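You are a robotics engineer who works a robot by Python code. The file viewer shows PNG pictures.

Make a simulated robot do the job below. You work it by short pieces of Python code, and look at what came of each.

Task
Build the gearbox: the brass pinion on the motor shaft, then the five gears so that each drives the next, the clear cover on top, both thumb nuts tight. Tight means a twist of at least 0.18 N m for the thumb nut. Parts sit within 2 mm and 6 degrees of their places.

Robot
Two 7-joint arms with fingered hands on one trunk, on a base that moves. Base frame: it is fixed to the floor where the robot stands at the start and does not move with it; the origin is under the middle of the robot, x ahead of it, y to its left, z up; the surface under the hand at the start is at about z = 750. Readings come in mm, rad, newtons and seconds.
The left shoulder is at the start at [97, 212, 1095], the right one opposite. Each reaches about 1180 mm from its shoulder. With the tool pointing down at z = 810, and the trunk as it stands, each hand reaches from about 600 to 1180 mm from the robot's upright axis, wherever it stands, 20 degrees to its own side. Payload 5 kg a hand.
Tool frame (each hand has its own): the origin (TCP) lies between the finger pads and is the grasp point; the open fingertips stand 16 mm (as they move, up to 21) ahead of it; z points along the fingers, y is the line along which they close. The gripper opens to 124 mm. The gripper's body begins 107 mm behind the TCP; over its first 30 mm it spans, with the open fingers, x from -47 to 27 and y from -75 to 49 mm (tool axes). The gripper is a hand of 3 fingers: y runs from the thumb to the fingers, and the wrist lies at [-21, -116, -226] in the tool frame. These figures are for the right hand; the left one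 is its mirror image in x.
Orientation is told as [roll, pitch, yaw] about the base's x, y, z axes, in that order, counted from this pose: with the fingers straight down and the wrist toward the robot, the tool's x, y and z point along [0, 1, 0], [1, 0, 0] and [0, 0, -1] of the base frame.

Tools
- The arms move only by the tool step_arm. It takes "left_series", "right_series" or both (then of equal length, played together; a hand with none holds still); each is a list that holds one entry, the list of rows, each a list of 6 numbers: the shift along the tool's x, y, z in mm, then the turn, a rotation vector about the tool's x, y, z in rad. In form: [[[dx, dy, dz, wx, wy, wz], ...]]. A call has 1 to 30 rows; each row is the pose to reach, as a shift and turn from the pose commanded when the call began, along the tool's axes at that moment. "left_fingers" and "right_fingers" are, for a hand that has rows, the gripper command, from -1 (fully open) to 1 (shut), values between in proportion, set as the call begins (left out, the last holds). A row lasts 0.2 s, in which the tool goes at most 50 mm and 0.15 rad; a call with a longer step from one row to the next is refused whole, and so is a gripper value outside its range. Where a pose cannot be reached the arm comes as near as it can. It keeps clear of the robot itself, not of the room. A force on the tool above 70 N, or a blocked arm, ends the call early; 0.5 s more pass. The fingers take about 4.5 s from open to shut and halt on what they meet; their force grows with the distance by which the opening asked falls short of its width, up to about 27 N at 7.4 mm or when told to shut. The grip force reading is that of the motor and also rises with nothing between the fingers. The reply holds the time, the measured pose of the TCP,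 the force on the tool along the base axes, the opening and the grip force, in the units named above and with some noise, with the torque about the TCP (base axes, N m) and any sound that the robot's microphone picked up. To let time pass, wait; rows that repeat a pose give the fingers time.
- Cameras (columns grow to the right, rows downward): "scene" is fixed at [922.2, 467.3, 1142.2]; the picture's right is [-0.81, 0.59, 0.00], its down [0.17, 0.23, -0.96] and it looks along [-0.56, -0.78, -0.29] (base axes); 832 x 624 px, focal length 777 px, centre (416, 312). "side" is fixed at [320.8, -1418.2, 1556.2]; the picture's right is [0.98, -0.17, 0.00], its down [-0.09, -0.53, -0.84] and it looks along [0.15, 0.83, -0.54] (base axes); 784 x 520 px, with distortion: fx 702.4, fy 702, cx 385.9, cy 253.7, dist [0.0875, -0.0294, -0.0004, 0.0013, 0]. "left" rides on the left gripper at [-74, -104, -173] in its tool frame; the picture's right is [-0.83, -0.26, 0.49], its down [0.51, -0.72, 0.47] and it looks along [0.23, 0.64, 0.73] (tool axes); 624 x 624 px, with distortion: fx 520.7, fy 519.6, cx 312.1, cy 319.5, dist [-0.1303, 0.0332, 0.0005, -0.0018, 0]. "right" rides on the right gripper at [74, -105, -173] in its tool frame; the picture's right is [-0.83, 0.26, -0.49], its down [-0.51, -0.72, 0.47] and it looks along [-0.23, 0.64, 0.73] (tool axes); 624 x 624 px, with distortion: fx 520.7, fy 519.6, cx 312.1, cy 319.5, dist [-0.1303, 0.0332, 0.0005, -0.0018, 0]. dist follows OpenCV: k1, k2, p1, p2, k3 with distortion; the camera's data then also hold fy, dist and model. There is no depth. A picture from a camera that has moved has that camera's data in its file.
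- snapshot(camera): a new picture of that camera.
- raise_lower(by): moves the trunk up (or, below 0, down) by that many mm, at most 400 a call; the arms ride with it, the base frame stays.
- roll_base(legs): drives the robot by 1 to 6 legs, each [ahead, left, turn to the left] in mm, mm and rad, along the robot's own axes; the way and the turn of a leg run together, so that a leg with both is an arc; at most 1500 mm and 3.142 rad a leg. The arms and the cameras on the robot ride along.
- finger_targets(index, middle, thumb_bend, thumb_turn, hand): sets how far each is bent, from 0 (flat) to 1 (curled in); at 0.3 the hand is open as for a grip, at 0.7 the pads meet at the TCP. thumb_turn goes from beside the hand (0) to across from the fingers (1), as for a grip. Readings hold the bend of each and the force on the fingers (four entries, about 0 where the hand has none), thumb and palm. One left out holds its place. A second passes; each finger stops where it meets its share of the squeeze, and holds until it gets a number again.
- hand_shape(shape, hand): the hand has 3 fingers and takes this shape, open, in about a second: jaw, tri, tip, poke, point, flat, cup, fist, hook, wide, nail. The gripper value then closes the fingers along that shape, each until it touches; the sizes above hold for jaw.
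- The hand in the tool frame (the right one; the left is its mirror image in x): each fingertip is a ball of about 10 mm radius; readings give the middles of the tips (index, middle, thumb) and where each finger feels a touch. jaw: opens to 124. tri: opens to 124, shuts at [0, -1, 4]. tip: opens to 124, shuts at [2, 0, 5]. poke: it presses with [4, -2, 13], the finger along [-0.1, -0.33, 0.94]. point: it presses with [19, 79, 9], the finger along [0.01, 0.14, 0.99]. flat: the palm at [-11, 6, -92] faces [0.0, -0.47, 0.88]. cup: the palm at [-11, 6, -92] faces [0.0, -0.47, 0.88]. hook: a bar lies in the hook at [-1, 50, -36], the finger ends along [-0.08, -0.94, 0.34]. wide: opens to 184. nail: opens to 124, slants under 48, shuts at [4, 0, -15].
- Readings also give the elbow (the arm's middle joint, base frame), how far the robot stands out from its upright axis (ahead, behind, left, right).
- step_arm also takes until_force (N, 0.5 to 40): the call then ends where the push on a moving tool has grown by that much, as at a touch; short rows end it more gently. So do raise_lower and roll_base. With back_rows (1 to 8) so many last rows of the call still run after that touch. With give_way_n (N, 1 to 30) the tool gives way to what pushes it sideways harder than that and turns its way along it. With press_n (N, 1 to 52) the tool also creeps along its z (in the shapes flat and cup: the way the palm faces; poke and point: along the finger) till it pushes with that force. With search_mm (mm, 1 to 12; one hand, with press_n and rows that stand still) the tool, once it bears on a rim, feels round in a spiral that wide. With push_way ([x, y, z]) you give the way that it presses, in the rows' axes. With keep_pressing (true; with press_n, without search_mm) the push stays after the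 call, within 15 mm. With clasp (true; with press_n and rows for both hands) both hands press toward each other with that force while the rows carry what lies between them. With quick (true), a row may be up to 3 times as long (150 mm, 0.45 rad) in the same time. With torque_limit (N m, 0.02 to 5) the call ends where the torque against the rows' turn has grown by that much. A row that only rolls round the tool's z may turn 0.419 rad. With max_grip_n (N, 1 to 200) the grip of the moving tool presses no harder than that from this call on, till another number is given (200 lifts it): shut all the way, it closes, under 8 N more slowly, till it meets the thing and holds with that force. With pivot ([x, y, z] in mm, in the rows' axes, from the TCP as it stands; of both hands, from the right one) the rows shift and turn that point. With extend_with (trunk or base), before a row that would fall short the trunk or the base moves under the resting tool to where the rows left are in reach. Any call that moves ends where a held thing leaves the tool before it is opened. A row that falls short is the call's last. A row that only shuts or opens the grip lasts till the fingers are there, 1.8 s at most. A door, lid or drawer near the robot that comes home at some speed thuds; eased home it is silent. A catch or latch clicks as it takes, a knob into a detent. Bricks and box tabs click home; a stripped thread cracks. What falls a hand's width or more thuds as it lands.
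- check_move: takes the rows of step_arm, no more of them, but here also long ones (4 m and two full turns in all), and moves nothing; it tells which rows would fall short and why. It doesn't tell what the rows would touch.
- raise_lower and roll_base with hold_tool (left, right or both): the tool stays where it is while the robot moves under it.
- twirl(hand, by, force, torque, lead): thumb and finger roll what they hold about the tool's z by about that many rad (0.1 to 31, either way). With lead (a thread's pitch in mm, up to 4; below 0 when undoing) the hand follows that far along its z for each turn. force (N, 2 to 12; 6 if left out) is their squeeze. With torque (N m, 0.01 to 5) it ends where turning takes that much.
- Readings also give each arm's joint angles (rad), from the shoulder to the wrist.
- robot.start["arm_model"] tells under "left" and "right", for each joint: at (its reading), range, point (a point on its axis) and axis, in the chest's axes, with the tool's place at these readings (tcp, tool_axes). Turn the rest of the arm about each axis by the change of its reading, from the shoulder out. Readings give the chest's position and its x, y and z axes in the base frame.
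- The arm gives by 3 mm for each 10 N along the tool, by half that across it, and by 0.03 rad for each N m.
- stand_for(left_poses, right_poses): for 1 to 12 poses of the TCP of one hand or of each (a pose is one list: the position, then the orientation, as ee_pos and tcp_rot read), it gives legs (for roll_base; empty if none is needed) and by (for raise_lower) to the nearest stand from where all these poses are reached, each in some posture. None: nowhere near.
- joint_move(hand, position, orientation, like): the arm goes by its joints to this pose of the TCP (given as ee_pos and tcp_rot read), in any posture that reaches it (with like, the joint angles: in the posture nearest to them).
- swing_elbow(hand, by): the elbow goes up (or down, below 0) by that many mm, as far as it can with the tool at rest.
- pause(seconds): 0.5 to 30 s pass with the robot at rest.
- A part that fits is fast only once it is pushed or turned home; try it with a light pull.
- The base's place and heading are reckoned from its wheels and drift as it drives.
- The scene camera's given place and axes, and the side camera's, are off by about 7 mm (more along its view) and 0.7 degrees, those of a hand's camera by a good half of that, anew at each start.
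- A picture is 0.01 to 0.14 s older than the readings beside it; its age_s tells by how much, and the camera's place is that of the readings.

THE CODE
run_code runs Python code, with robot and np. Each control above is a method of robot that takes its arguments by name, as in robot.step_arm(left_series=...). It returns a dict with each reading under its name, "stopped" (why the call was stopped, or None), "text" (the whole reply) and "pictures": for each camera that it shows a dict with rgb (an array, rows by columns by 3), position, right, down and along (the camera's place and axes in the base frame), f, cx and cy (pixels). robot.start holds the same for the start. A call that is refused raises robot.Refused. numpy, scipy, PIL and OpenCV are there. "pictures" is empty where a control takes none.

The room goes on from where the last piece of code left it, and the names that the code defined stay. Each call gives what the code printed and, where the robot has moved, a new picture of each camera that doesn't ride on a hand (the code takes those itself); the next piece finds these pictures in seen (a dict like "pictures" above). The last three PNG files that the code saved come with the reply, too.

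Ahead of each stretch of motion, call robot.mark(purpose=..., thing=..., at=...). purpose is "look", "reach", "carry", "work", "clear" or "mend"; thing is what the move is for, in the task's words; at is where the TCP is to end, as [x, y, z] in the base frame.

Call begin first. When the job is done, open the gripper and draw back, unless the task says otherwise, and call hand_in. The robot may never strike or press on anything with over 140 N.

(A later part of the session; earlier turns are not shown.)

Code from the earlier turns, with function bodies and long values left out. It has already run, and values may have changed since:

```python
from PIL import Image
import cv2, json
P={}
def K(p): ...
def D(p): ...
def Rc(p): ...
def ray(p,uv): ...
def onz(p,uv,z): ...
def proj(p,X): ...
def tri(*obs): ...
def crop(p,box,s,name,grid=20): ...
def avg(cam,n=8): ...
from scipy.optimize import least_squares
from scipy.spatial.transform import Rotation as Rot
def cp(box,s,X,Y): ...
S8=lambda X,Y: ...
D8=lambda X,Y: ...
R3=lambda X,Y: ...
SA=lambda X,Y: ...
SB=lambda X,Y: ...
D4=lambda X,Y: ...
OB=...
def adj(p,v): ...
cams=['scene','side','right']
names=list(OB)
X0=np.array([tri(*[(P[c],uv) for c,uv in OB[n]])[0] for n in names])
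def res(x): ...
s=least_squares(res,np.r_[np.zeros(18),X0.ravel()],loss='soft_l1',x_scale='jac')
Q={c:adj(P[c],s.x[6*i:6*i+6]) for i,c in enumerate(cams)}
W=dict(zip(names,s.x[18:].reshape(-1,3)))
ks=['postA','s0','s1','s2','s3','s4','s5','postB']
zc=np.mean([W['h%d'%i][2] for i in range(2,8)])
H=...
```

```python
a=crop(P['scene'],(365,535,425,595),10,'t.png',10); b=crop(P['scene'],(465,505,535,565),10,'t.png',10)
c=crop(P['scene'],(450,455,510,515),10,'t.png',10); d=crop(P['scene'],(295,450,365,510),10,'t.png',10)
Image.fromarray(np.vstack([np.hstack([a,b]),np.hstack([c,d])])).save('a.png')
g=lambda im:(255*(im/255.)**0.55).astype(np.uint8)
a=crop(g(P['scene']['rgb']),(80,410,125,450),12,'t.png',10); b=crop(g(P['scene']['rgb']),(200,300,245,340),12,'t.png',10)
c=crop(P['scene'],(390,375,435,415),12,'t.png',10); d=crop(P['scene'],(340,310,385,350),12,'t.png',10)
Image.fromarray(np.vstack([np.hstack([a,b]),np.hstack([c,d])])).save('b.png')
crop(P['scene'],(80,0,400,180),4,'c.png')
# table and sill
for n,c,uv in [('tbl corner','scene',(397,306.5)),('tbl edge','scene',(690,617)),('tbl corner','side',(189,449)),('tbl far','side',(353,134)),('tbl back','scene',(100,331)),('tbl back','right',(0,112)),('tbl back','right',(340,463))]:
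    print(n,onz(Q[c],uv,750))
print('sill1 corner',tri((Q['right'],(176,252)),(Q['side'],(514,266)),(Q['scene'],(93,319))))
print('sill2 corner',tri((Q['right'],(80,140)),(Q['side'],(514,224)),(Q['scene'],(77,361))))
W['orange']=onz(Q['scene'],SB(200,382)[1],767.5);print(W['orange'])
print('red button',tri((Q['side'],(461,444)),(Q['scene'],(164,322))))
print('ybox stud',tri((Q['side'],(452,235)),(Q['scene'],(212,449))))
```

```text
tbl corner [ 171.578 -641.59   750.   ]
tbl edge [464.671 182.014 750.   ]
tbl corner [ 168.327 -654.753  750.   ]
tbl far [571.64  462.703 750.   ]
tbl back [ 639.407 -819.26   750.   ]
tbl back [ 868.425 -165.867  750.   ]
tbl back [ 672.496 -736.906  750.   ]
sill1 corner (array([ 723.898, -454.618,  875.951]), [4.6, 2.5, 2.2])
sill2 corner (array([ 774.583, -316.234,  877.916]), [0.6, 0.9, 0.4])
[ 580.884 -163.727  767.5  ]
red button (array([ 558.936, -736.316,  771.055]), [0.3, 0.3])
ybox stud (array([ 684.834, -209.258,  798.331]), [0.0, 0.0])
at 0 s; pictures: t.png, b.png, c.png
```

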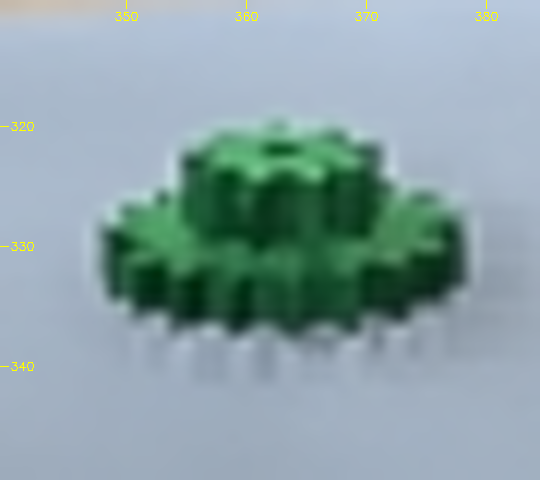

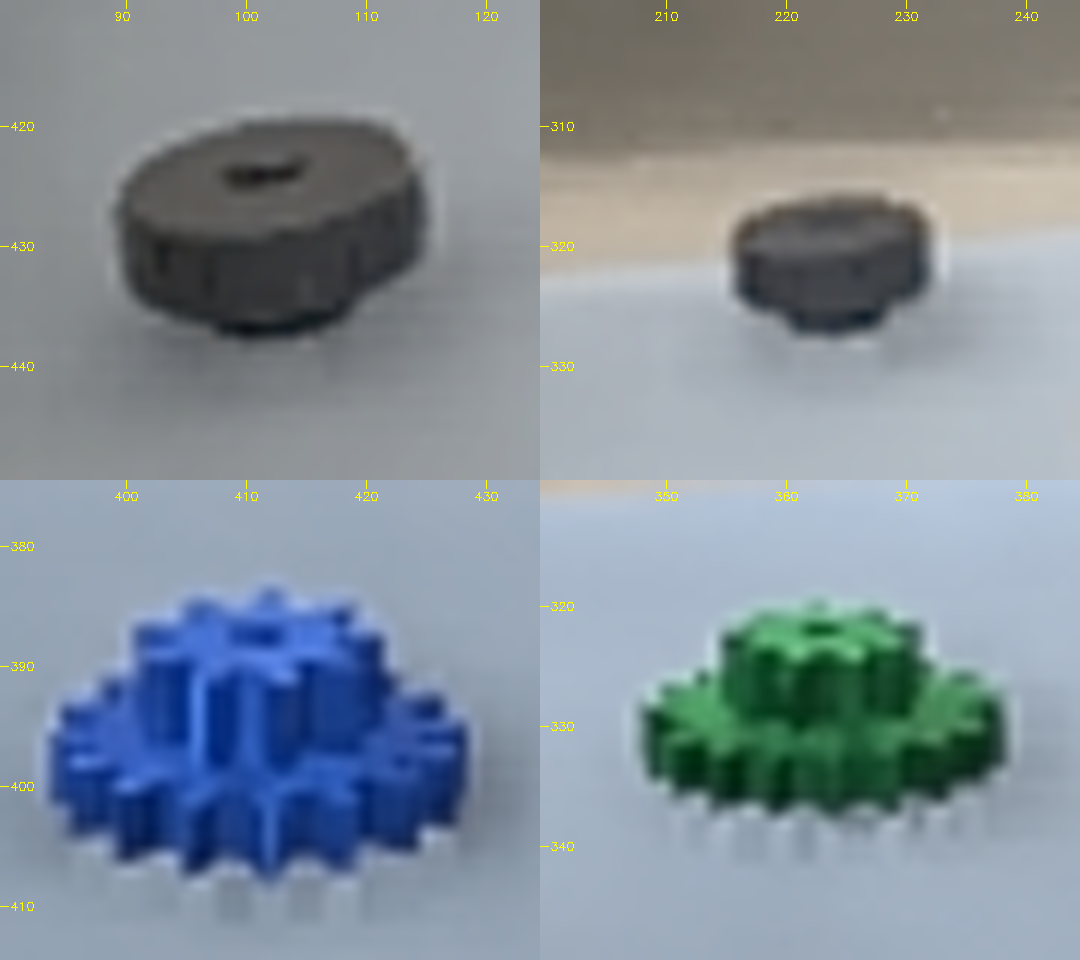

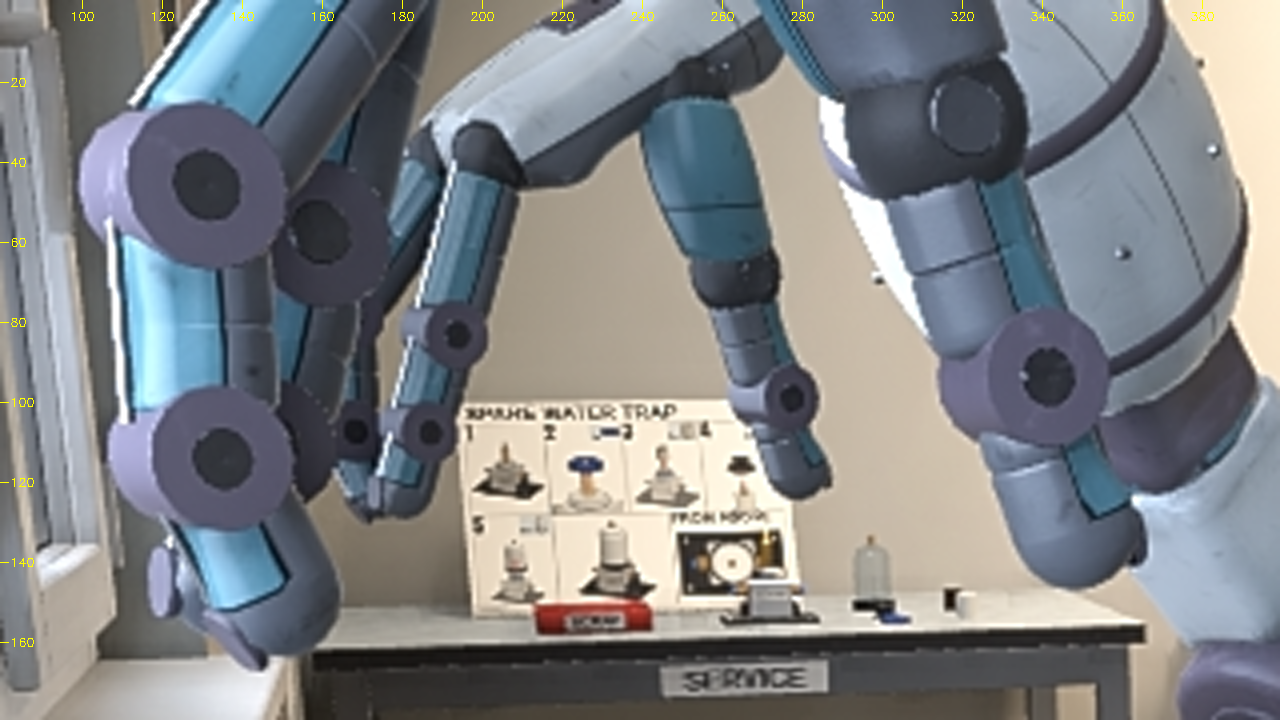

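View /workdir/runs/start0/a.png

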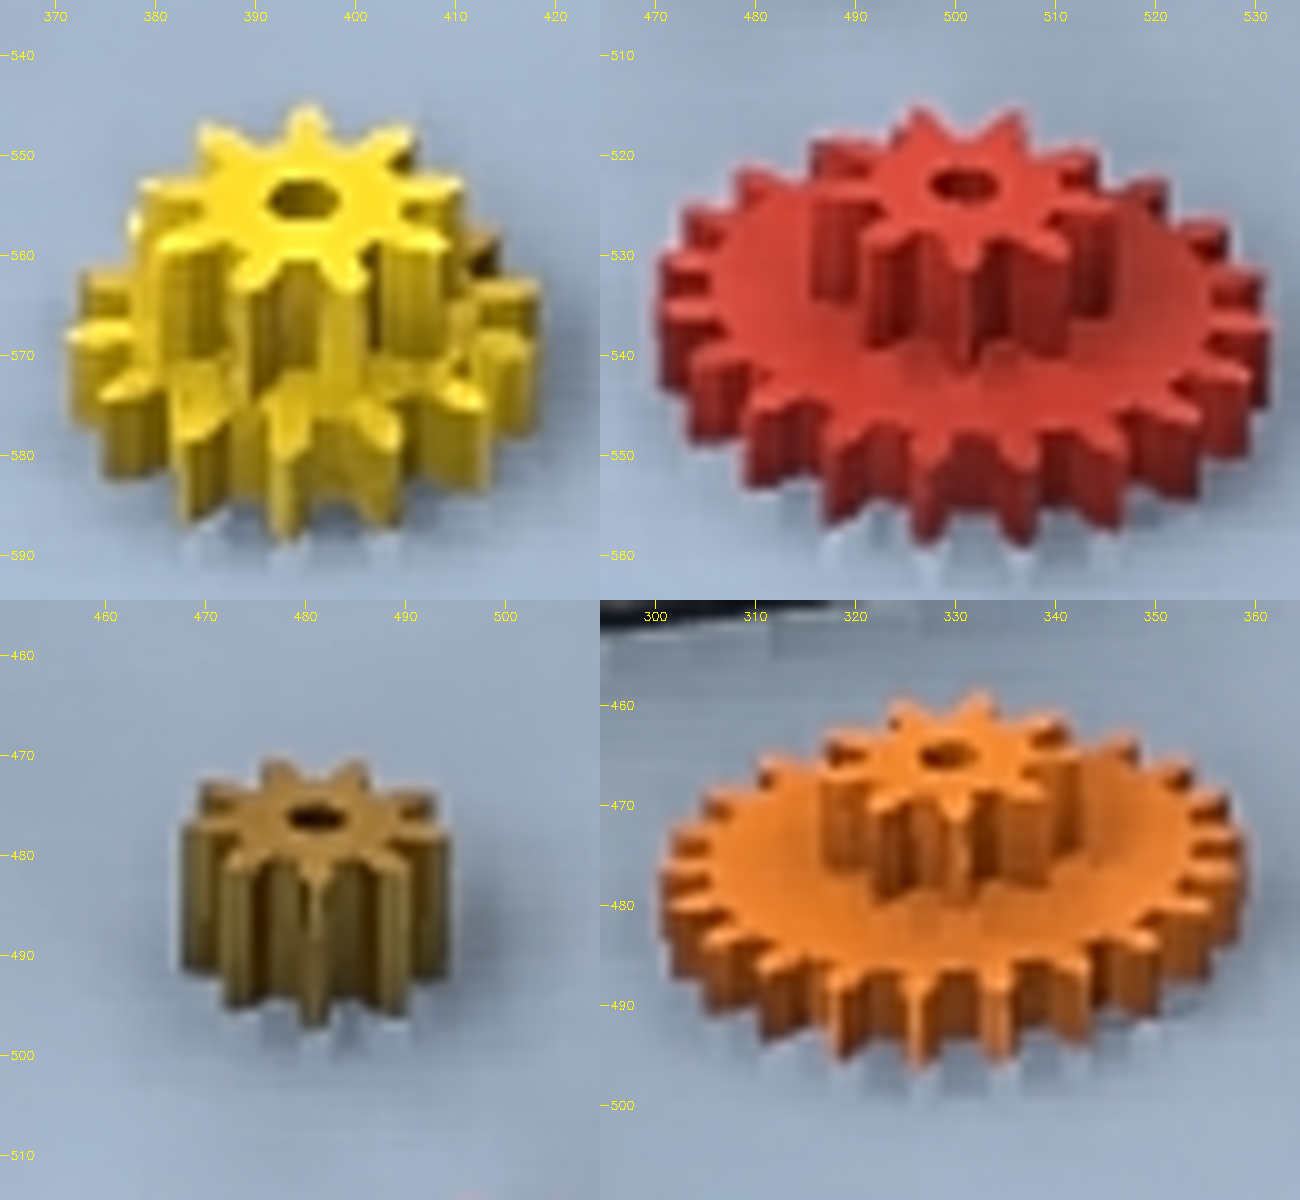

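```python
TH=-0.340
U=np.array([np.cos(TH),np.sin(TH),0]);V=np.array([-np.sin(TH),np.cos(TH),0]);Z=np.array([0,0,1.])
def uv_(X): X=np.array(X); return np.array([X@U,X@V,X[2]])
def xyz(u,v,z): return u*U+v*V+z*Z
for n in ks+['brass','blue','yellow','red','green','orange','nut1','nut2']: print(n,uv_(W[n]).round(1))
print(np.array([uv_(h) for h in H]).round(1))
def ps(n,z,yaw=0): return [float(W[n][0]),float(W[n][1]),z,0,0,TH+yaw]
W['cover']=H[[0,-1]].mean(0); W['mid']=(W['postA']+W['postB'])/2
L=[ps('brass',765),ps('yellow',765),ps('red',765),ps('orange',765),ps('s0',815),ps('s5',850),ps('s5',900)]
Rr=[ps('blue',765),ps('green',765),ps('s1',815),ps('s1',900),ps('cover',770),ps('nut2',765),ps('nut1',765),ps('postA',880),ps('postB',880)]
r=robot.stand_for(left_poses=L,right_poses=Rr);print(r['text'])
r=robot.stand_for(left_poses=L,right_poses=Rr+[ps('mid',870,np.pi)]);print(r['text'])
r=robot.stand_for(left_poses=L,right_poses=Rr+[ps('cover',770,np.pi)]);print(r['text'])
for p in L: print('L',np.round(p,1),robot.stand_for(left_poses=[p])['text'])
for p in Rr+[ps('mid',870,np.pi),ps('cover',770,np.pi)]: print('R',np.round(p,1),robot.stand_for(right_poses=[p])['text'])
```

```text
postA [616.1 -62.8 873.3]
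s0 [ 610.7 -102.8  863.3]
s1 [ 621.  -132.4  863.1]
s2 [ 610.2 -160.   863. ]
s3 [ 621.9 -193.8  863. ]
s4 [ 610.3 -225.2  863.1]
s5 [ 620.8 -261.7  863.3]
postB [ 616.3 -308.4  873.3]
brass [461.4 100.9 764.3]
blue [ 466.6 -133.9  767.9]
yellow [578.1 207.9 767.5]
red [476.1 188.4 766.5]
green [ 464.7 -424.4  767.5]
orange [602.2  39.4 767.5]
nut1 [ 834.8 -138.9  765.5]
nut2 [ 679.3 -524.8  763.8]
[[ 748.6 -189.   769.2]
 [ 744.7 -235.3  769.2]
 [ 755.2 -272.7  769.2]
 [ 744.2 -304.6  769.2]
 [ 755.4 -339.1  769.2]
 [ 744.3 -366.2  769.2]
 [ 754.9 -395.7  769.2]
 [ 748.9 -435.8  769.2]]
legs: []
by: 200.0
legs: []
by: 200.0
legs: []
by: 200.0
L [468.6 -58.8 765.    0.    0.   -0.3] legs: []
by: 0.0
L [614.4   3.2 765.    0.    0.   -0.3] legs: []
by: 0.0
L [511.7  18.9 765.    0.    0.   -0.3] legs: []
by: 0.0
L [ 580.9 -163.7  765.     0.     0.    -0.3] legs: []
by: 0.0
L [ 541.4 -300.5  815.     0.     0.    -0.3] legs: []
by: 0.0
L [ 498.  -453.8  850.     0.     0.    -0.3] legs: []
by: 0.0
L [ 498.  -453.8  900.     0.     0.    -0.3] legs: []
by: 0.0
R [ 395.3 -281.9  765.     0.     0.    -0.3] legs: []
by: 200.0
R [ 296.6 -555.1  765.     0.     0.    -0.3] legs: []
by: 100.0
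R [ 541.3 -332.   815.     0.     0.    -0.3] legs: []
by: 100.0
R [ 541.3 -332.   900.     0.     0.    -0.3] legs: []
by: 100.0
R [ 601.7 -544.2  770.     0.     0.    -0.3] legs: []
by: 0.0
R [ 465.4 -721.3  765.     0.     0.    -0.3] legs: []
by: 0.0
R [ 740.7 -409.3  765.     0.     0.    -0.3] legs: []
by: 0.0
R [ 559.9 -264.6  880.     0.     0.    -0.3] legs: []
by: 100.0
R [ 478.1 -496.3  880.     0.     0.    -0.3] legs: []
by: 0.0
R [ 519.  -380.4  870.     0.     0.     2.8] legs: []
by: 0.0
R [ 601.7 -544.2  770.     0.     0.     2.8] legs: []
by: 0.0
at 0 s; pictures: scene, side
```

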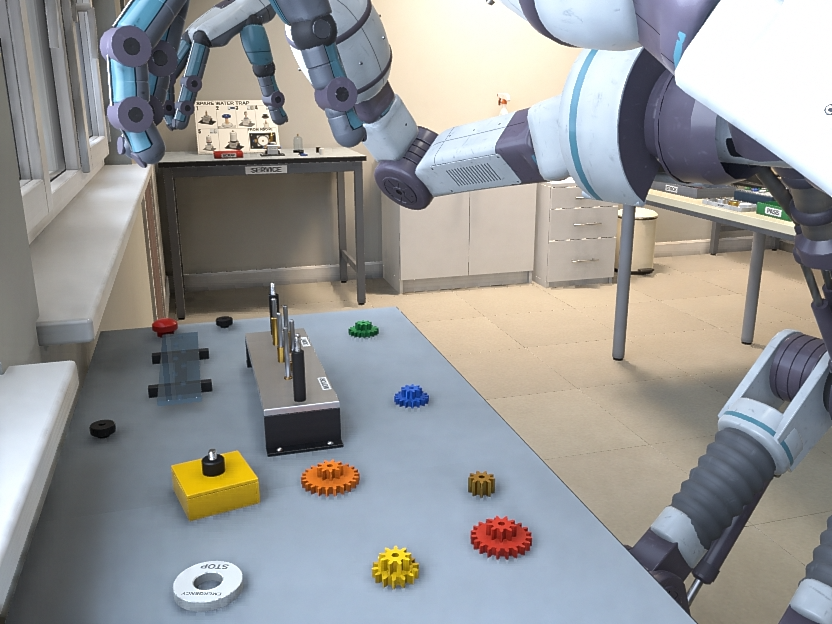

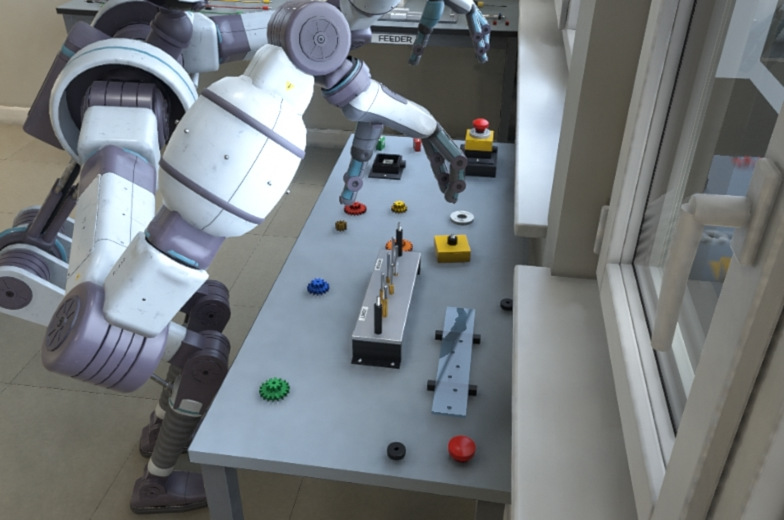

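```python
AM=robot.start['arm_model']
R0=np.array([[0,1,0],[1,0,0],[0,0,-1.]]).T
def Rt(rpy): return Rot.from_euler('xyz',rpy).as_matrix()@R0
def rpy_of(R): return Rot.from_matrix(R@R0.T).as_euler('xyz')
def rod(a,t):
    Kk=np.array([[0,-a[2],a[1]],[a[2],0,-a[0]],[-a[1],a[0],0]]); return np.eye(3)+np.sin(t)*Kk+(1-np.cos(t))*Kk@Kk
AMn={h:{k:np.array(v,float) for k,v in AM[h].items()} for h in AM}
def fk(h,q):
    m=AMn[h];R=np.eye(3);t=np.zeros(3);ax=[];pt=[]
    for i in range(7):
        a=m['axis'][i]/np.linalg.norm(m['axis'][i]);p=m['point'][i]
        ax.append(R@a);pt.append(R@p+t)
        Ri=rod(a,q[i]-m['at'][i]); t=R@(p-Ri@p)+t; R=R@Ri
    return R@m['tcp']+t, R@m['tool_axes'].T, np.array(ax), np.array(pt)
def chest(rd): return np.array(rd['chest position']),np.array(rd['chest axes']).T
def ik(h,p,R,q,ch,it=60,w=0.15):
    c,C=ch; p=C.T@(p-c);R=C.T@R;q=np.array(q,float);rg=AMn[h]['range'];mid=rg.mean(1);half=(rg[:,1]-rg[:,0])/2
    for k in range(it):
        pp,RR,ax,pt=fk(h,q)
        e=np.r_[(p-pp)/300,Rot.from_matrix(R@RR.T).as_rotvec()]
        J=np.vstack([np.cross(ax,pp-pt).T/300,ax.T]);Jp=J.T@np.linalg.inv(J@J.T+1e-3*np.eye(6))
        n=(q-mid)/half; dq=Jp@e+(np.eye(7)-Jp@J)@(-w*n**5)*(k<it-5)
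        dq*=min(1,0.25/max(1e-9,abs(dq).max())); q=np.clip(q+dq,rg[:,0],rg[:,1])
    return q,np.linalg.norm(e)*300,float(np.min(np.minimum(q-rg[:,0],rg[:,1]-q))),C@pt[3]+c
c0,C0=chest(robot.start)
for h in AM:
    p,R,_,_=fk(h,robot.start[h+'_joint angles']);print(C0@p+c0,rpy_of(C0@R))
def stand(u,v,hd,dz=0):
    Rz=Rot.from_euler('z',hd).as_matrix(); return Rz@(c0-[3.2,-2.1,0])+xyz(u,v,dz),Rz@C0
allp=[('brass',765),('blue',765),('yellow',765),('red',765),('green',765),('orange',765),('s0',815),('s0',900),('s5',900),('cover',770),('nut2',765),('nut1',765),('postA',900),('postB',900)]
print([a for a,b in allp])
for st in [(0,0,0,0),(0,0,0,150),(-150,-100,TH,0),(-250,-100,TH,0),(-150,-100,TH,100),(-250,-100,TH,100),(-200,0,TH,100)]:
    ch=stand(*st)
    for h in ['left','right']:
        out=[]
        for n,z in allp:
            q,e,m,el=ik(h,np.r_[W[n][:2],z],Rt([0,0,TH]),AM[h]['at'],ch)
            out.append('%.2f'%m if e<2 else ' X  ')
        print(st,h[0],' '.join(out))
```

```text
[ 713.279  -11.212 1108.541] [-0.     0.002  0.002]
[ 502.217 -555.309 1094.993] [ 0.001 -0.002 -0.   ]
['brass', 'blue', 'yellow', 'red', 'green', 'orange', 's0', 's0', 's5', 'cover', 'nut2', 'nut1', 'postA', 'postB']
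(0, 0, 0, 0) l 0.02 0.28 0.25 0.01  X   0.39 0.41 0.41 0.07  X    X   0.20 0.46  X  
(0, 0, 0, 0) r  X    X    X    X   0.00 0.08  X    X   0.03 0.39 0.53 0.50  X   0.06
(0, 0, 0, 150) l 0.18 0.23 0.39 0.18  X   0.52 0.43 0.41 0.08  X    X   0.16 0.45  X  
(0, 0, 0, 150) r 0.11  X    X    X   0.17 0.24 0.10 0.01 0.07 0.52 0.66 0.67 0.04 0.10
(-150, -100, -0.34, 0) l 0.14 0.30 0.47 0.21 0.31 0.50 0.51 0.48 0.46 0.43  X   0.63 0.49 0.46
(-150, -100, -0.34, 0) r  X   0.05  X    X   0.21  X    X    X   0.24 0.13 0.41  X    X   0.31
(-250, -100, -0.34, 0) l 0.39 0.47 0.74 0.45 0.32 0.69 0.59 0.54 0.53 0.24  X   0.36 0.56 0.48
(-250, -100, -0.34, 0) r  X   0.03  X    X   0.44  X    X    X   0.13  X   0.27  X    X   0.20
(-150, -100, -0.34, 100) l 0.23 0.38 0.54 0.29 0.32 0.58 0.56 0.51 0.49 0.40  X   0.59 0.53 0.48
(-150, -100, -0.34, 100) r  X   0.01  X    X   0.29  X    X    X   0.21 0.08 0.35  X    X   0.28
(-250, -100, -0.34, 100) l 0.47 0.52 0.81 0.53 0.31 0.79 0.66 0.60 0.56 0.17  X    X   0.62 0.48
(-250, -100, -0.34, 100) r  X    X    X    X   0.52  X    X    X   0.11  X   0.21  X    X   0.18
(-200, 0, -0.34, 100) l 0.37 0.42 0.64 0.38 0.10 0.67 0.57 0.53 0.40 0.00  X   0.24 0.54 0.31
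(-200, 0, -0.34, 100) r  X   0.18  X    X   0.49  X   0.06 0.09 0.29 0.11 0.34  X   0.02 0.35
at 0 s; pictures: none, as the robot has not moved
```

```python
rng=np.random.default_rng(0)
def ikall(h,p,R,ch,n=25):
    rg=AMn[h]['range'];out=[]
    for i in range(n):
        q,e,m,el=ik(h,p,R,rg[:,0]+(rg[:,1]-rg[:,0])*(0.15+0.7*rng.random(7)),ch,it=80)
        if e<2 and not any(np.abs(q-o[0]).max()<0.5 for o in out): out.append((q,m,el))
    return sorted(out,key=lambda o:-o[1])
for st in [(0,0,0,0),(-150,-100,TH,0)]:
  for h in ['left','right']:
    print(st,h)
    for q,m,el in ikall(h,np.r_[W['s2'][:2],850],Rt([0,0,TH]),stand(*st))[:4]: print('  ',q.round(2),round(m,2),el.round())
CMD={h:(np.array(robot.start[h+'_ee_pos'],float),Rt(robot.start[h+'_tcp_rot'])) for h in AM}
def row(h,p,R):
    p0,Rr=CMD[h]; return [float(x) for x in np.r_[Rr.T@(np.array(p)-p0),Rot.from_matrix(Rr.T@R).as_rotvec()]]
def at(n,z): return np.r_[W[n][:2],z]
RD=Rt([0,0,TH])
def chk(h,ps):
    r=robot.check_move(**{h+'_series':[[row(h,p,R) for p,R in ps]]}); print(h,r['text'][:900]); return r
chk('left',[(at('brass',830),RD),(at('brass',765),RD),(at('brass',900),RD),(at('s0',900),RD),(at('s0',815),RD),(at('s0',900),RD),(at('blue',850),RD),(at('blue',765),RD),(at('s1',900),RD),(at('yellow',765),RD),(at('red',765),RD),(at('s3',900),RD),(at('green',765),RD)])
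chk('right',[(at('green',830),RD),(at('green',765),RD),(at('s4',900),RD),(at('s4',830),RD),(at('s1',900),RD),(at('blue',765),RD)]);
```

```text
(0, 0, 0, 0) left
   [ 2.34 -0.13 -1.71  1.87 -2.13  1.46 -1.4 ] 0.27 [ 560.  116. 1159.]
   [ 1.78 -0.16 -1.33  1.87  0.56 -1.89  1.32] 0.12 [525. 103. 914.]
(0, 0, 0, 0) right
(-150, -100, -0.34, 0) left
   [ 2.12  0.45 -1.52  1.87  0.87 -1.5   1.42] 0.5 [ 464.  145. 1062.]
   [ 1.47  0.15 -0.73  1.87  0.26 -1.91  0.8 ] 0.1 [356.  46. 800.]
   [ 1.23 -0.26 -0.35  1.87  2.86  1.91 -2.89] 0.0 [213. -98. 737.]
(-150, -100, -0.34, 0) right
   [ 2.18  0.71 -1.6   1.98 -2.22  1.37 -1.79] 0.53 [ 114. -670. 1090.]
   [ 1.81  0.65 -1.15  1.98  0.75 -1.6   1.14] 0.4 [ 113. -647.  959.]
   [-0.63  2.49  1.14  1.98  1.03 -1.14  1.51] 0.07 [ 121. -649. 1205.]
   [-0.62  2.5   1.13  1.98 -2.11  1.13 -1.62] 0.07 [ 121. -648. 1209.]
left left hand would fall short: row 1, 2, 3, 13 (row 1: joint 4 at its end (1 is at the shoulder); short by 20.0 mm and 0.017 rad; no clear posture reaches the last pose from here; it does with the base -71.0 mm ahead and -71.0 to the left and the trunk moved by 150.0; it does with the tool turned by [-0.489, 0.175, 0.0] rad about the base axes; with extend_with the robot looks for a place from which the rows are in reach)
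left fingertips at the last pose, as now bent (base frame): [[362.0, -588.0, 761.0], [371.0, -565.0, 760.0], [230.0, -532.0, 763.0]]
right right hand would fall short: row 1, 2, 3, 4, 5, 6 (row 1: joint 4 at its end (1 is at the shoulder); short by 49.0 mm and 0.052 rad; the last pose is in reach with the trunk moved by 200.0 mm; with extend_with the robot looks for a place from which the rows are in reach)
right fingertips at the last pose, as now bent (base frame): [[466.0, -298.0, 760.0], [458.0, -322.0, 759.0], [328.0, -258.0, 762.0]]
at 0 s; pictures: scene, side
```

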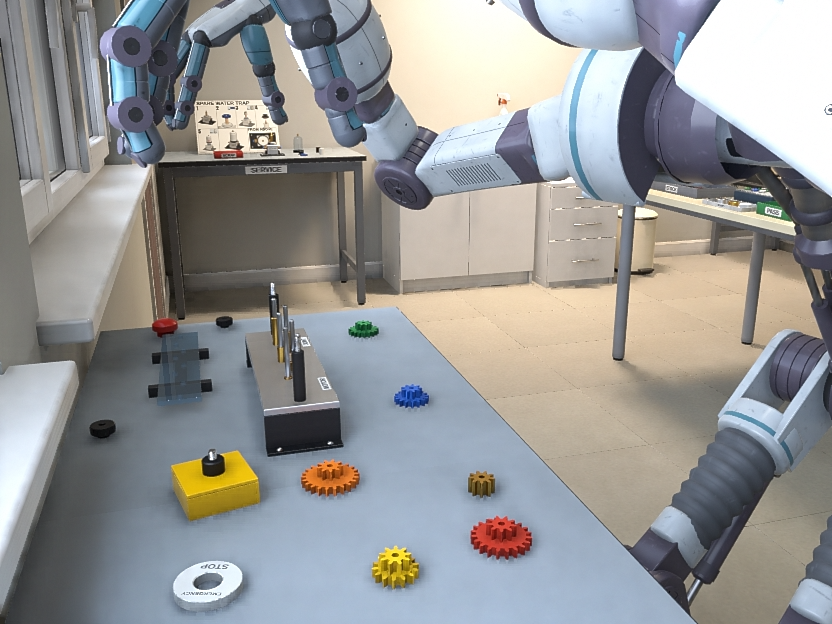

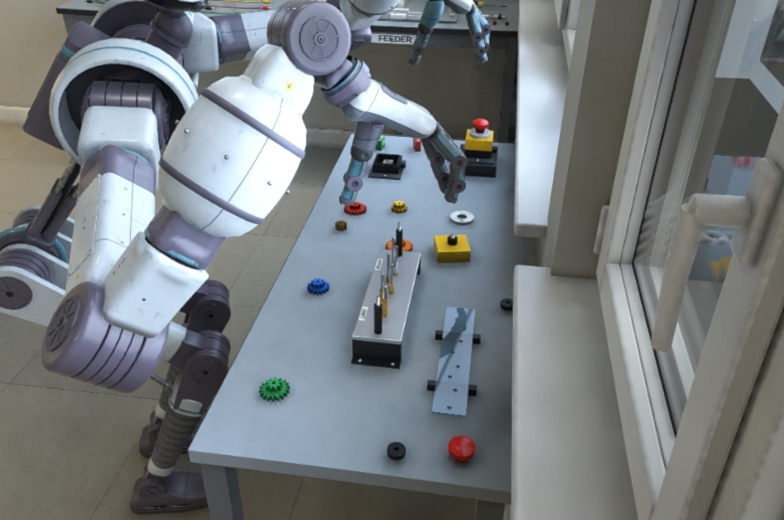

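```python
def sim(h,q,ch,wps,verbose=True):
    c,C=ch;p,R,_,_=fk(h,q);p=C@p+c;R=C@R;out=[]
    for name,p1,R1 in wps:
        rv=Rot.from_matrix(R1@R.T).as_rotvec();n=int(max(np.linalg.norm(p1-p)/40,np.linalg.norm(rv)/0.15))+1;mm=9;ee=0
        for k in range(1,n+1):
            q,e,m,el=ik(h,p+(p1-p)*k/n,Rot.from_rotvec(rv*k/n).as_matrix()@R,q,ch,it=14,w=0.1);mm=min(mm,m);ee=max(ee,e)
        p,R=p1,R1;out.append('%s:%s'%(name,'%.2f'%m if ee<3 else 'X'))
        if verbose: print(name,q.round(2),round(ee,1),round(mm,2),uv_(el).round())
    return ' '.join(out)
def RY(y): return Rt([0,0,TH+y])
WR=[('blue',at('blue',765),RD),('s1',at('s1',900),RD),('s1',at('s1',815),RD),('green',at('green',765),RD),('s4',at('s4',900),RD),('cov',at('cover',770),RD),('up',at('cover',900),RD),('t90',at('mid',900),RY(1.57)),('t180',at('mid',900),RY(3.14)),('dn',at('mid',865),RY(3.14)),('n2',at('nut2',765),RY(1.)),('pB',at('postB',880),RY(1.)),('n1',at('nut1',765),Rot.from_rotvec(-V*0.3).as_matrix()@RY(1.57)),('pA',at('postA',880),RY(1.57))]
WL=[('brass',at('brass',765),RD),('s0',at('s0',900),RD),('blue',at('blue',765),RD),('s1',at('s1',900),RD),('yel',at('yellow',765),RD),('red',at('red',765),RD),('s3',at('s3',900),RD),('green',at('green',765),RD),('s4',at('s4',900),RD),('or',at('orange',765),RD),('s5',at('s5',900),RD),('cov',at('cover',770),RD),('up',at('cover',900),RD),('t90',at('mid',900),RY(-1.57)),('t180',at('mid',900),RY(-3.14))]
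for st in [(-150,-100,TH,0),(-200,-100,TH,0),(-200,-30,TH,0),(-170,-60,0,0)]:
    print(st);print(' R',sim('right',AM['right']['at'],stand(*st),WR,False));print(' L',sim('left',AM['left']['at'],stand(*st),WL,False))
sim('right',AM['right']['at'],stand(-180,-100,TH,0),WR)
print(onz(Q['scene'],(618,358),0),onz(Q['scene'],(748,343),0),onz(Q['side'],(0,128),0),onz(Q['side'],(0,400),0))
```

```text
(-150, -100, -0.34, 0)
 R blue:0.04 s1:0.02 s1:0.01 green:0.21 s4:0.17 cov:0.13 up:0.16 t90:0.16 t180:X dn:X n2:X pB:0.38 n1:X pA:X
 L brass:0.14 s0:0.47 blue:0.30 s1:0.50 yel:0.47 red:0.21 s3:0.45 green:0.30 s4:0.49 or:0.50 s5:0.44 cov:0.44 up:0.44 t90:0.70 t180:0.01
(-200, -100, -0.34, 0)
 R blue:0.03 s1:X s1:X green:0.32 s4:0.13 cov:0.07 up:0.09 t90:0.08 t180:X dn:X n2:X pB:0.31 n1:X pA:X
 L brass:0.26 s0:0.51 blue:0.41 s1:0.54 yel:0.60 red:0.32 s3:0.49 green:0.32 s4:0.53 or:0.64 s5:0.48 cov:0.36 up:0.37 t90:0.66 t180:X
(-200, -30, -0.34, 0)
 R blue:0.16 s1:0.10 s1:0.08 green:0.38 s4:0.22 cov:0.14 up:0.17 t90:0.17 t180:X dn:X n2:X pB:0.39 n1:X pA:X
 L brass:0.27 s0:0.50 blue:0.43 s1:0.53 yel:0.57 red:0.30 s3:0.49 green:0.17 s4:0.51 or:0.67 s5:0.47 cov:0.19 up:0.19 t90:0.62 t180:X
(-170, -60, 0, 0)
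 R blue:0.07 s1:0.42 s1:0.42 green:0.19 s4:0.38 cov:0.57 up:0.60 t90:0.60 t180:0.17 dn:0.22 n2:0.59 pB:0.67 n1:0.28 pA:0.47
 L brass:0.39 s0:0.44 blue:0.47 s1:0.38 yel:0.71 red:0.42 s3:0.25 green:X s4:X or:0.71 s5:0.12 cov:X up:X t90:X t180:X
blue [-0.71  2.53  1.05  2.22  0.81 -1.24  1.84] 0.0 0.03 [ 317. -558. 1172.]
s1 [-0.61  2.56  1.21  1.85  1.14 -1.16  1.41] 0.0 0.0 [ 315. -542. 1220.]
s1 [-0.73  2.57  1.18  1.85  1.   -1.12  1.49] 5.7 0.0 [ 327. -542. 1171.]
green [-0.39  1.91  0.67  2.24  0.79 -0.88  1.31] 0.0 0.06 [  82. -753. 1166.]
s4 [-0.48  2.42  1.03  1.93  1.17 -1.03  1.36] 0.0 0.14 [ 261. -602. 1251.]
cov [-0.74  2.47  1.03  1.49  1.16 -0.77  1.09] 0.0 0.09 [ 304. -582. 1157.]
up [-0.6   2.44  1.1   1.51  1.33 -0.91  0.95] 0.0 0.1 [ 284. -593. 1211.]
t90 [-0.77  2.45  1.37  1.5   2.22 -1.06 -0.94] 0.0 0.12 [ 300. -588. 1156.]
t180 [-0.83  2.57  1.41  1.13  2.19 -1.97 -2.3 ] 159.8 0.0 [ 333. -540. 1140.]
dn [-0.87  2.57  1.41  1.14  2.16 -1.94 -2.31] 160.8 0.0 [ 334. -540. 1124.]
n2 [-0.86  2.17  1.17  1.21  2.32 -0.89 -1.07] 133.8 0.0 [ 211. -686. 1108.]
pB [-0.58  2.23  1.08  1.69  2.04 -0.75 -0.44] 0.0 0.34 [ 217. -668. 1192.]
n1 [-1.03  2.57  1.47  0.89  2.12 -0.91 -1.36] 209.5 0.0 [ 333. -540. 1057.]
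pA [-0.84  2.57  1.42  1.46  2.12 -0.99 -0.78] 174.0 0.0 [ 333. -540. 1136.]
[-1563.899 -1546.865     0.   ] [-2173.146 -1329.383     0.   ] [-1088.56   2585.398     0.   ] [-538.328  360.962    0.   ]
at 0 s; pictures: none, as the robot has not moved
```

```python
st=(-190,-110,TH,0)
print(sim('right',[1.81,0.65,-1.15,1.98,0.75,-1.6,1.14],stand(*st),WR[3:],False))
print(sim('left',AM['left']['at'],stand(*st),WL,False))
rs=[robot.snapshot(camera='left') for i in range(10)]
print(rs[0].keys()); print(np.std([r['pictures']['left']['position'] for r in rs],0),np.std([r['pictures']['left']['along'] for r in rs],0))
robot.mark(purpose='reach',thing='brass pinion',at=[float(x) for x in xyz(520,-120,1110)])
r=robot.roll_base(legs=[[-209,-75,TH]]);print(r['text'])
last=r
PL1=avg('left',4);PR1=avg('right',4)
Image.fromarray(np.hstack([PL1['rgb'],PR1['rgb']])).save('a.png')
```

```text
green:0.29 s4:0.52 cov:0.86 up:0.70 t90:0.60 t180:X dn:0.02 n2:0.84 pB:0.80 n1:0.61 pA:0.64
brass:0.24 s0:0.50 blue:0.38 s1:0.53 yel:0.58 red:0.31 s3:0.48 green:0.34 s4:0.52 or:0.61 s5:0.48 cov:0.40 up:0.40 t90:0.67 t180:X
dict_keys(['stopped', 'text', 'taken', 'pictures'])
[0. 0. 0.] [0. 0. 0.]
time_s: 2.3
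left_ee_pos: [444.7, -286.8, 1108.9]
left_tcp_rot: [0.002, 0.003, -0.34]
left_wrist_force: [-0.4, 0.4, -0.1]
left_torque: [-0.02, 0.02, -0.02]
left_finger_gap: 123.8
left_gripper_force: 0.1
left_shape: jaw
left_bend: [0.3, 0.3, 0.3, 0.97]
left_finger forces: [0.1, 0.0, 0.0, 0.0, 0.0, 0.0]
left_fingertips: [[-9.2, 71.3, 4.1], [15.9, 72.0, 5.0], [-0.5, -72.0, 2.5]]
left_joint angles: [2.126, 0.403, -0.942, 1.911, 1.002, -2.011, 1.168]
left_elbow: [420.7, 133.2, 1084.4]
right_ee_pos: [64.9, -727.1, 1095.4]
right_tcp_rot: [0.0, 0.0, -0.342]
right_wrist_force: [1.0, -0.1, -0.2]
right_torque: [-0.01, 0.04, 0.0]
right_finger_gap: 123.7
right_gripper_force: 0.0
right_shape: jaw
right_bend: [0.3, 0.3, 0.3, 0.97]
right_finger forces: [0.0, 0.1, 0.0, 0.1, 0.1, 0.0]
right_fingertips: [[8.3, 71.2, 3.8], [-15.2, 71.7, 4.5], [0.0, -72.1, 2.1]]
right_joint angles: [0.522, 1.295, 0.915, 2.11, 1.471, -1.798, 0.323]
right_elbow: [-347.1, -712.6, 992.2]
trunk travel left (down, up): [-284.0, 279.0]
robot x, y, heading: [-221.5, -36.7, -0.341]
stands out: [809.0, 296.0, 461.0, 760.0]
chest position: [-146.7, -63.4, 1107.7]
chest axes: [[0.7647, -0.2722, -0.5841], [0.3352, 0.9421, -0.0002], [0.5504, -0.1956, 0.8117]]
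at 2 s; pictures: scene, side, a.png
```

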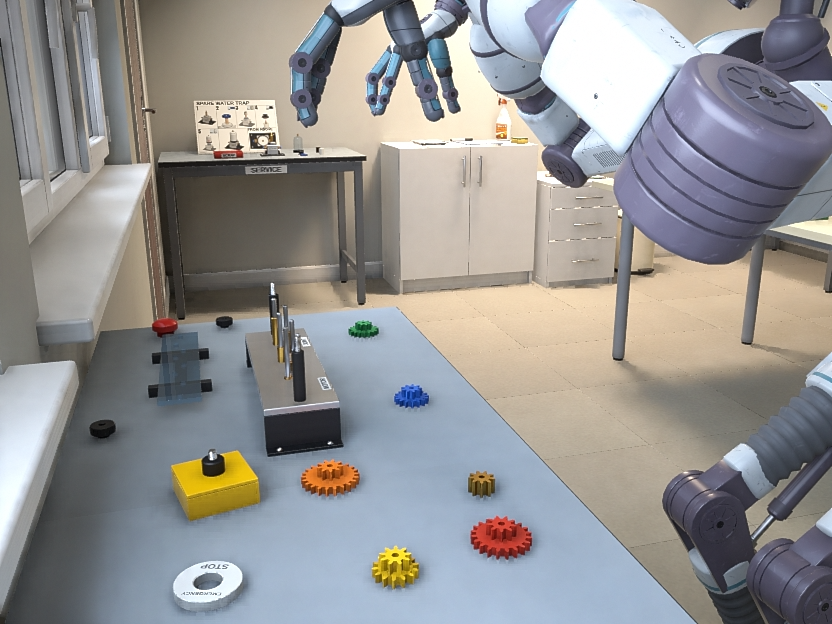

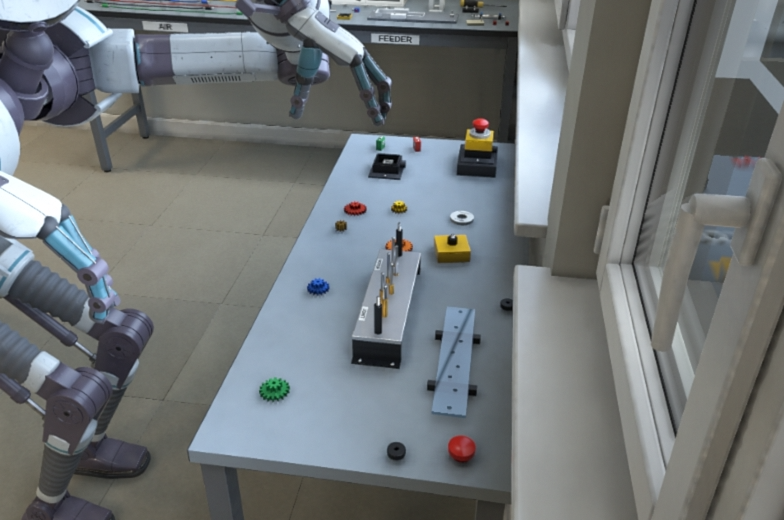

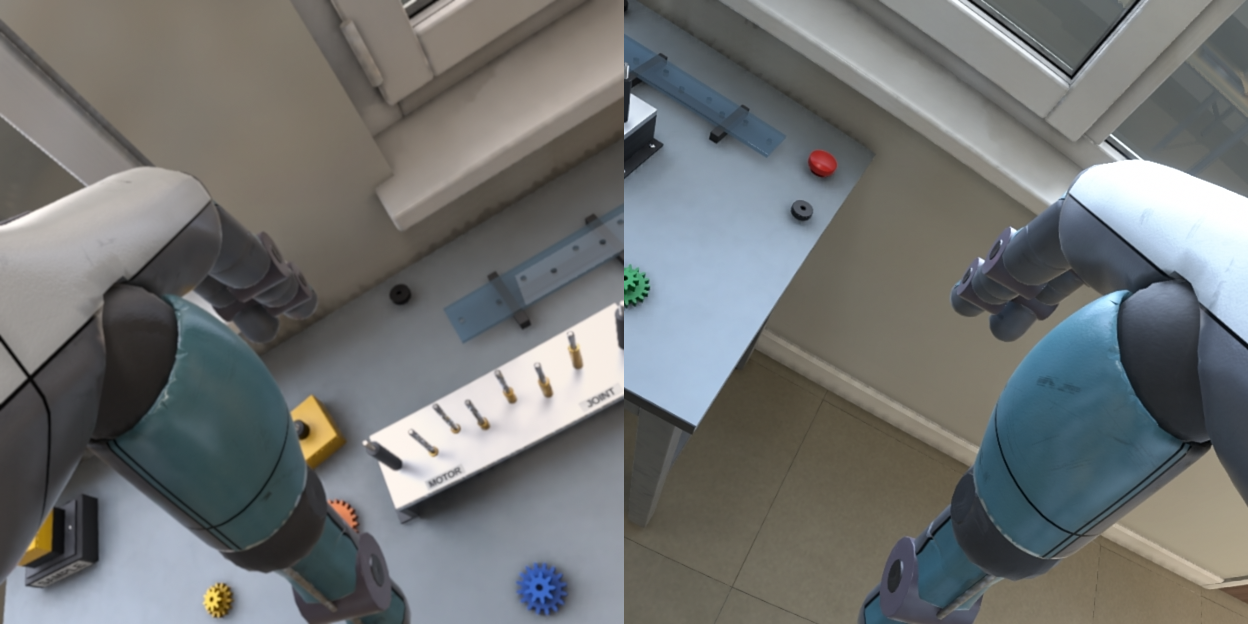

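```python
def view(p,box,s,name=None,pts=None,lines=None,grid=20,gam=None,balls=None):
    im=p['rgb']
    if gam: im=(255*(im/255.)**gam).astype(np.uint8)
    x0,y0,x1,y1=[int(b) for b in box]
    M=np.array([[s,0,s*(0.5-x0)-0.5],[0,s,s*(0.5-y0)-0.5]])
    c=cv2.warpAffine(im,M,(int((x1-x0)*s),int((y1-y0)*s)),flags=cv2.INTER_CUBIC)
    T=lambda uv:(np.atleast_2d(uv)-[x0,y0]+.5)*s-.5
    if grid:
        for x in range((x0//grid+1)*grid,x1,grid):
            X=int((x-x0+.5)*s); cv2.line(c,(X,0),(X,8),(255,255,0),1); cv2.putText(c,str(x),(X-12,20),0,0.4,(255,255,0),1)
        for y in range((y0//grid+1)*grid,y1,grid):
            Y=int((y-y0+.5)*s); cv2.line(c,(0,Y),(8,Y),(255,255,0),1); cv2.putText(c,str(y),(10,Y+4),0,0.4,(255,255,0),1)
    if pts is not None and len(pts):
        for q in T(proj(p,pts)): cv2.drawMarker(c,tuple(int(round(v)) for v in q),(255,0,255),cv2.MARKER_CROSS,9,1)
    lines=list(lines or [])
    for X,rad in (balls or []):
        d=X-p['position'];d/=np.linalg.norm(d);a=np.cross(d,[0,0,1.]);a/=np.linalg.norm(a);b=np.cross(d,a);t=np.linspace(0,6.2832,40)[:,None]
        lines.append(X+rad*(a*np.cos(t)+b*np.sin(t)))
    for l in lines: cv2.polylines(c,[(T(proj(p,l))*16).round().astype(np.int32)],False,(0,255,255),1,cv2.LINE_AA,4)
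    if name: Image.fromarray(c).save(name)
    return c
def hs(name,*ims):
    h=max(i.shape[0] for i in ims); c=np.hstack([np.pad(i,((0,h-i.shape[0]),(0,0),(0,0))) for i in ims])
    if name: Image.fromarray(c).save(name)
    return c
def pose(r,h): return np.array(r[h+'_ee_pos'],float),Rt(r[h+'_tcp_rot'])
def tips(r,h):
    p,R=pose(r,h); return p+np.array(r[h+'_fingertips'])@R.T
r1=last
PS1=avg('scene',6);PD1=avg('side',6)
view(PL1,(350,290,624,500),4,'a.png',pts=[W[k] for k in ks])
B=[(t,10) for t in tips(r1,'left')];B2=[(t,10) for t in tips(r1,'right')]
qs=dict(Q['scene'],rgb=PS1['rgb']);qd=dict(Q['side'],rgb=PD1['rgb'])
Image.fromarray(np.vstack([view(qs,(280,70,480,140),6,balls=B+B2),hs(None,view(qd,(280,80,400,135),6,balls=B),view(qd,(60,275,140,330),6,balls=B2))])).save('b.png')
hs('c.png',view(PL1,(220,260,330,360),5,balls=B),view(PL1,(505,555,580,624),6,pts=[W['blue']]),view(PL1,(195,575,245,624),6,pts=[W['yellow']]))
```

```text
at 2 s; pictures: a.png, b.png, c.png
```

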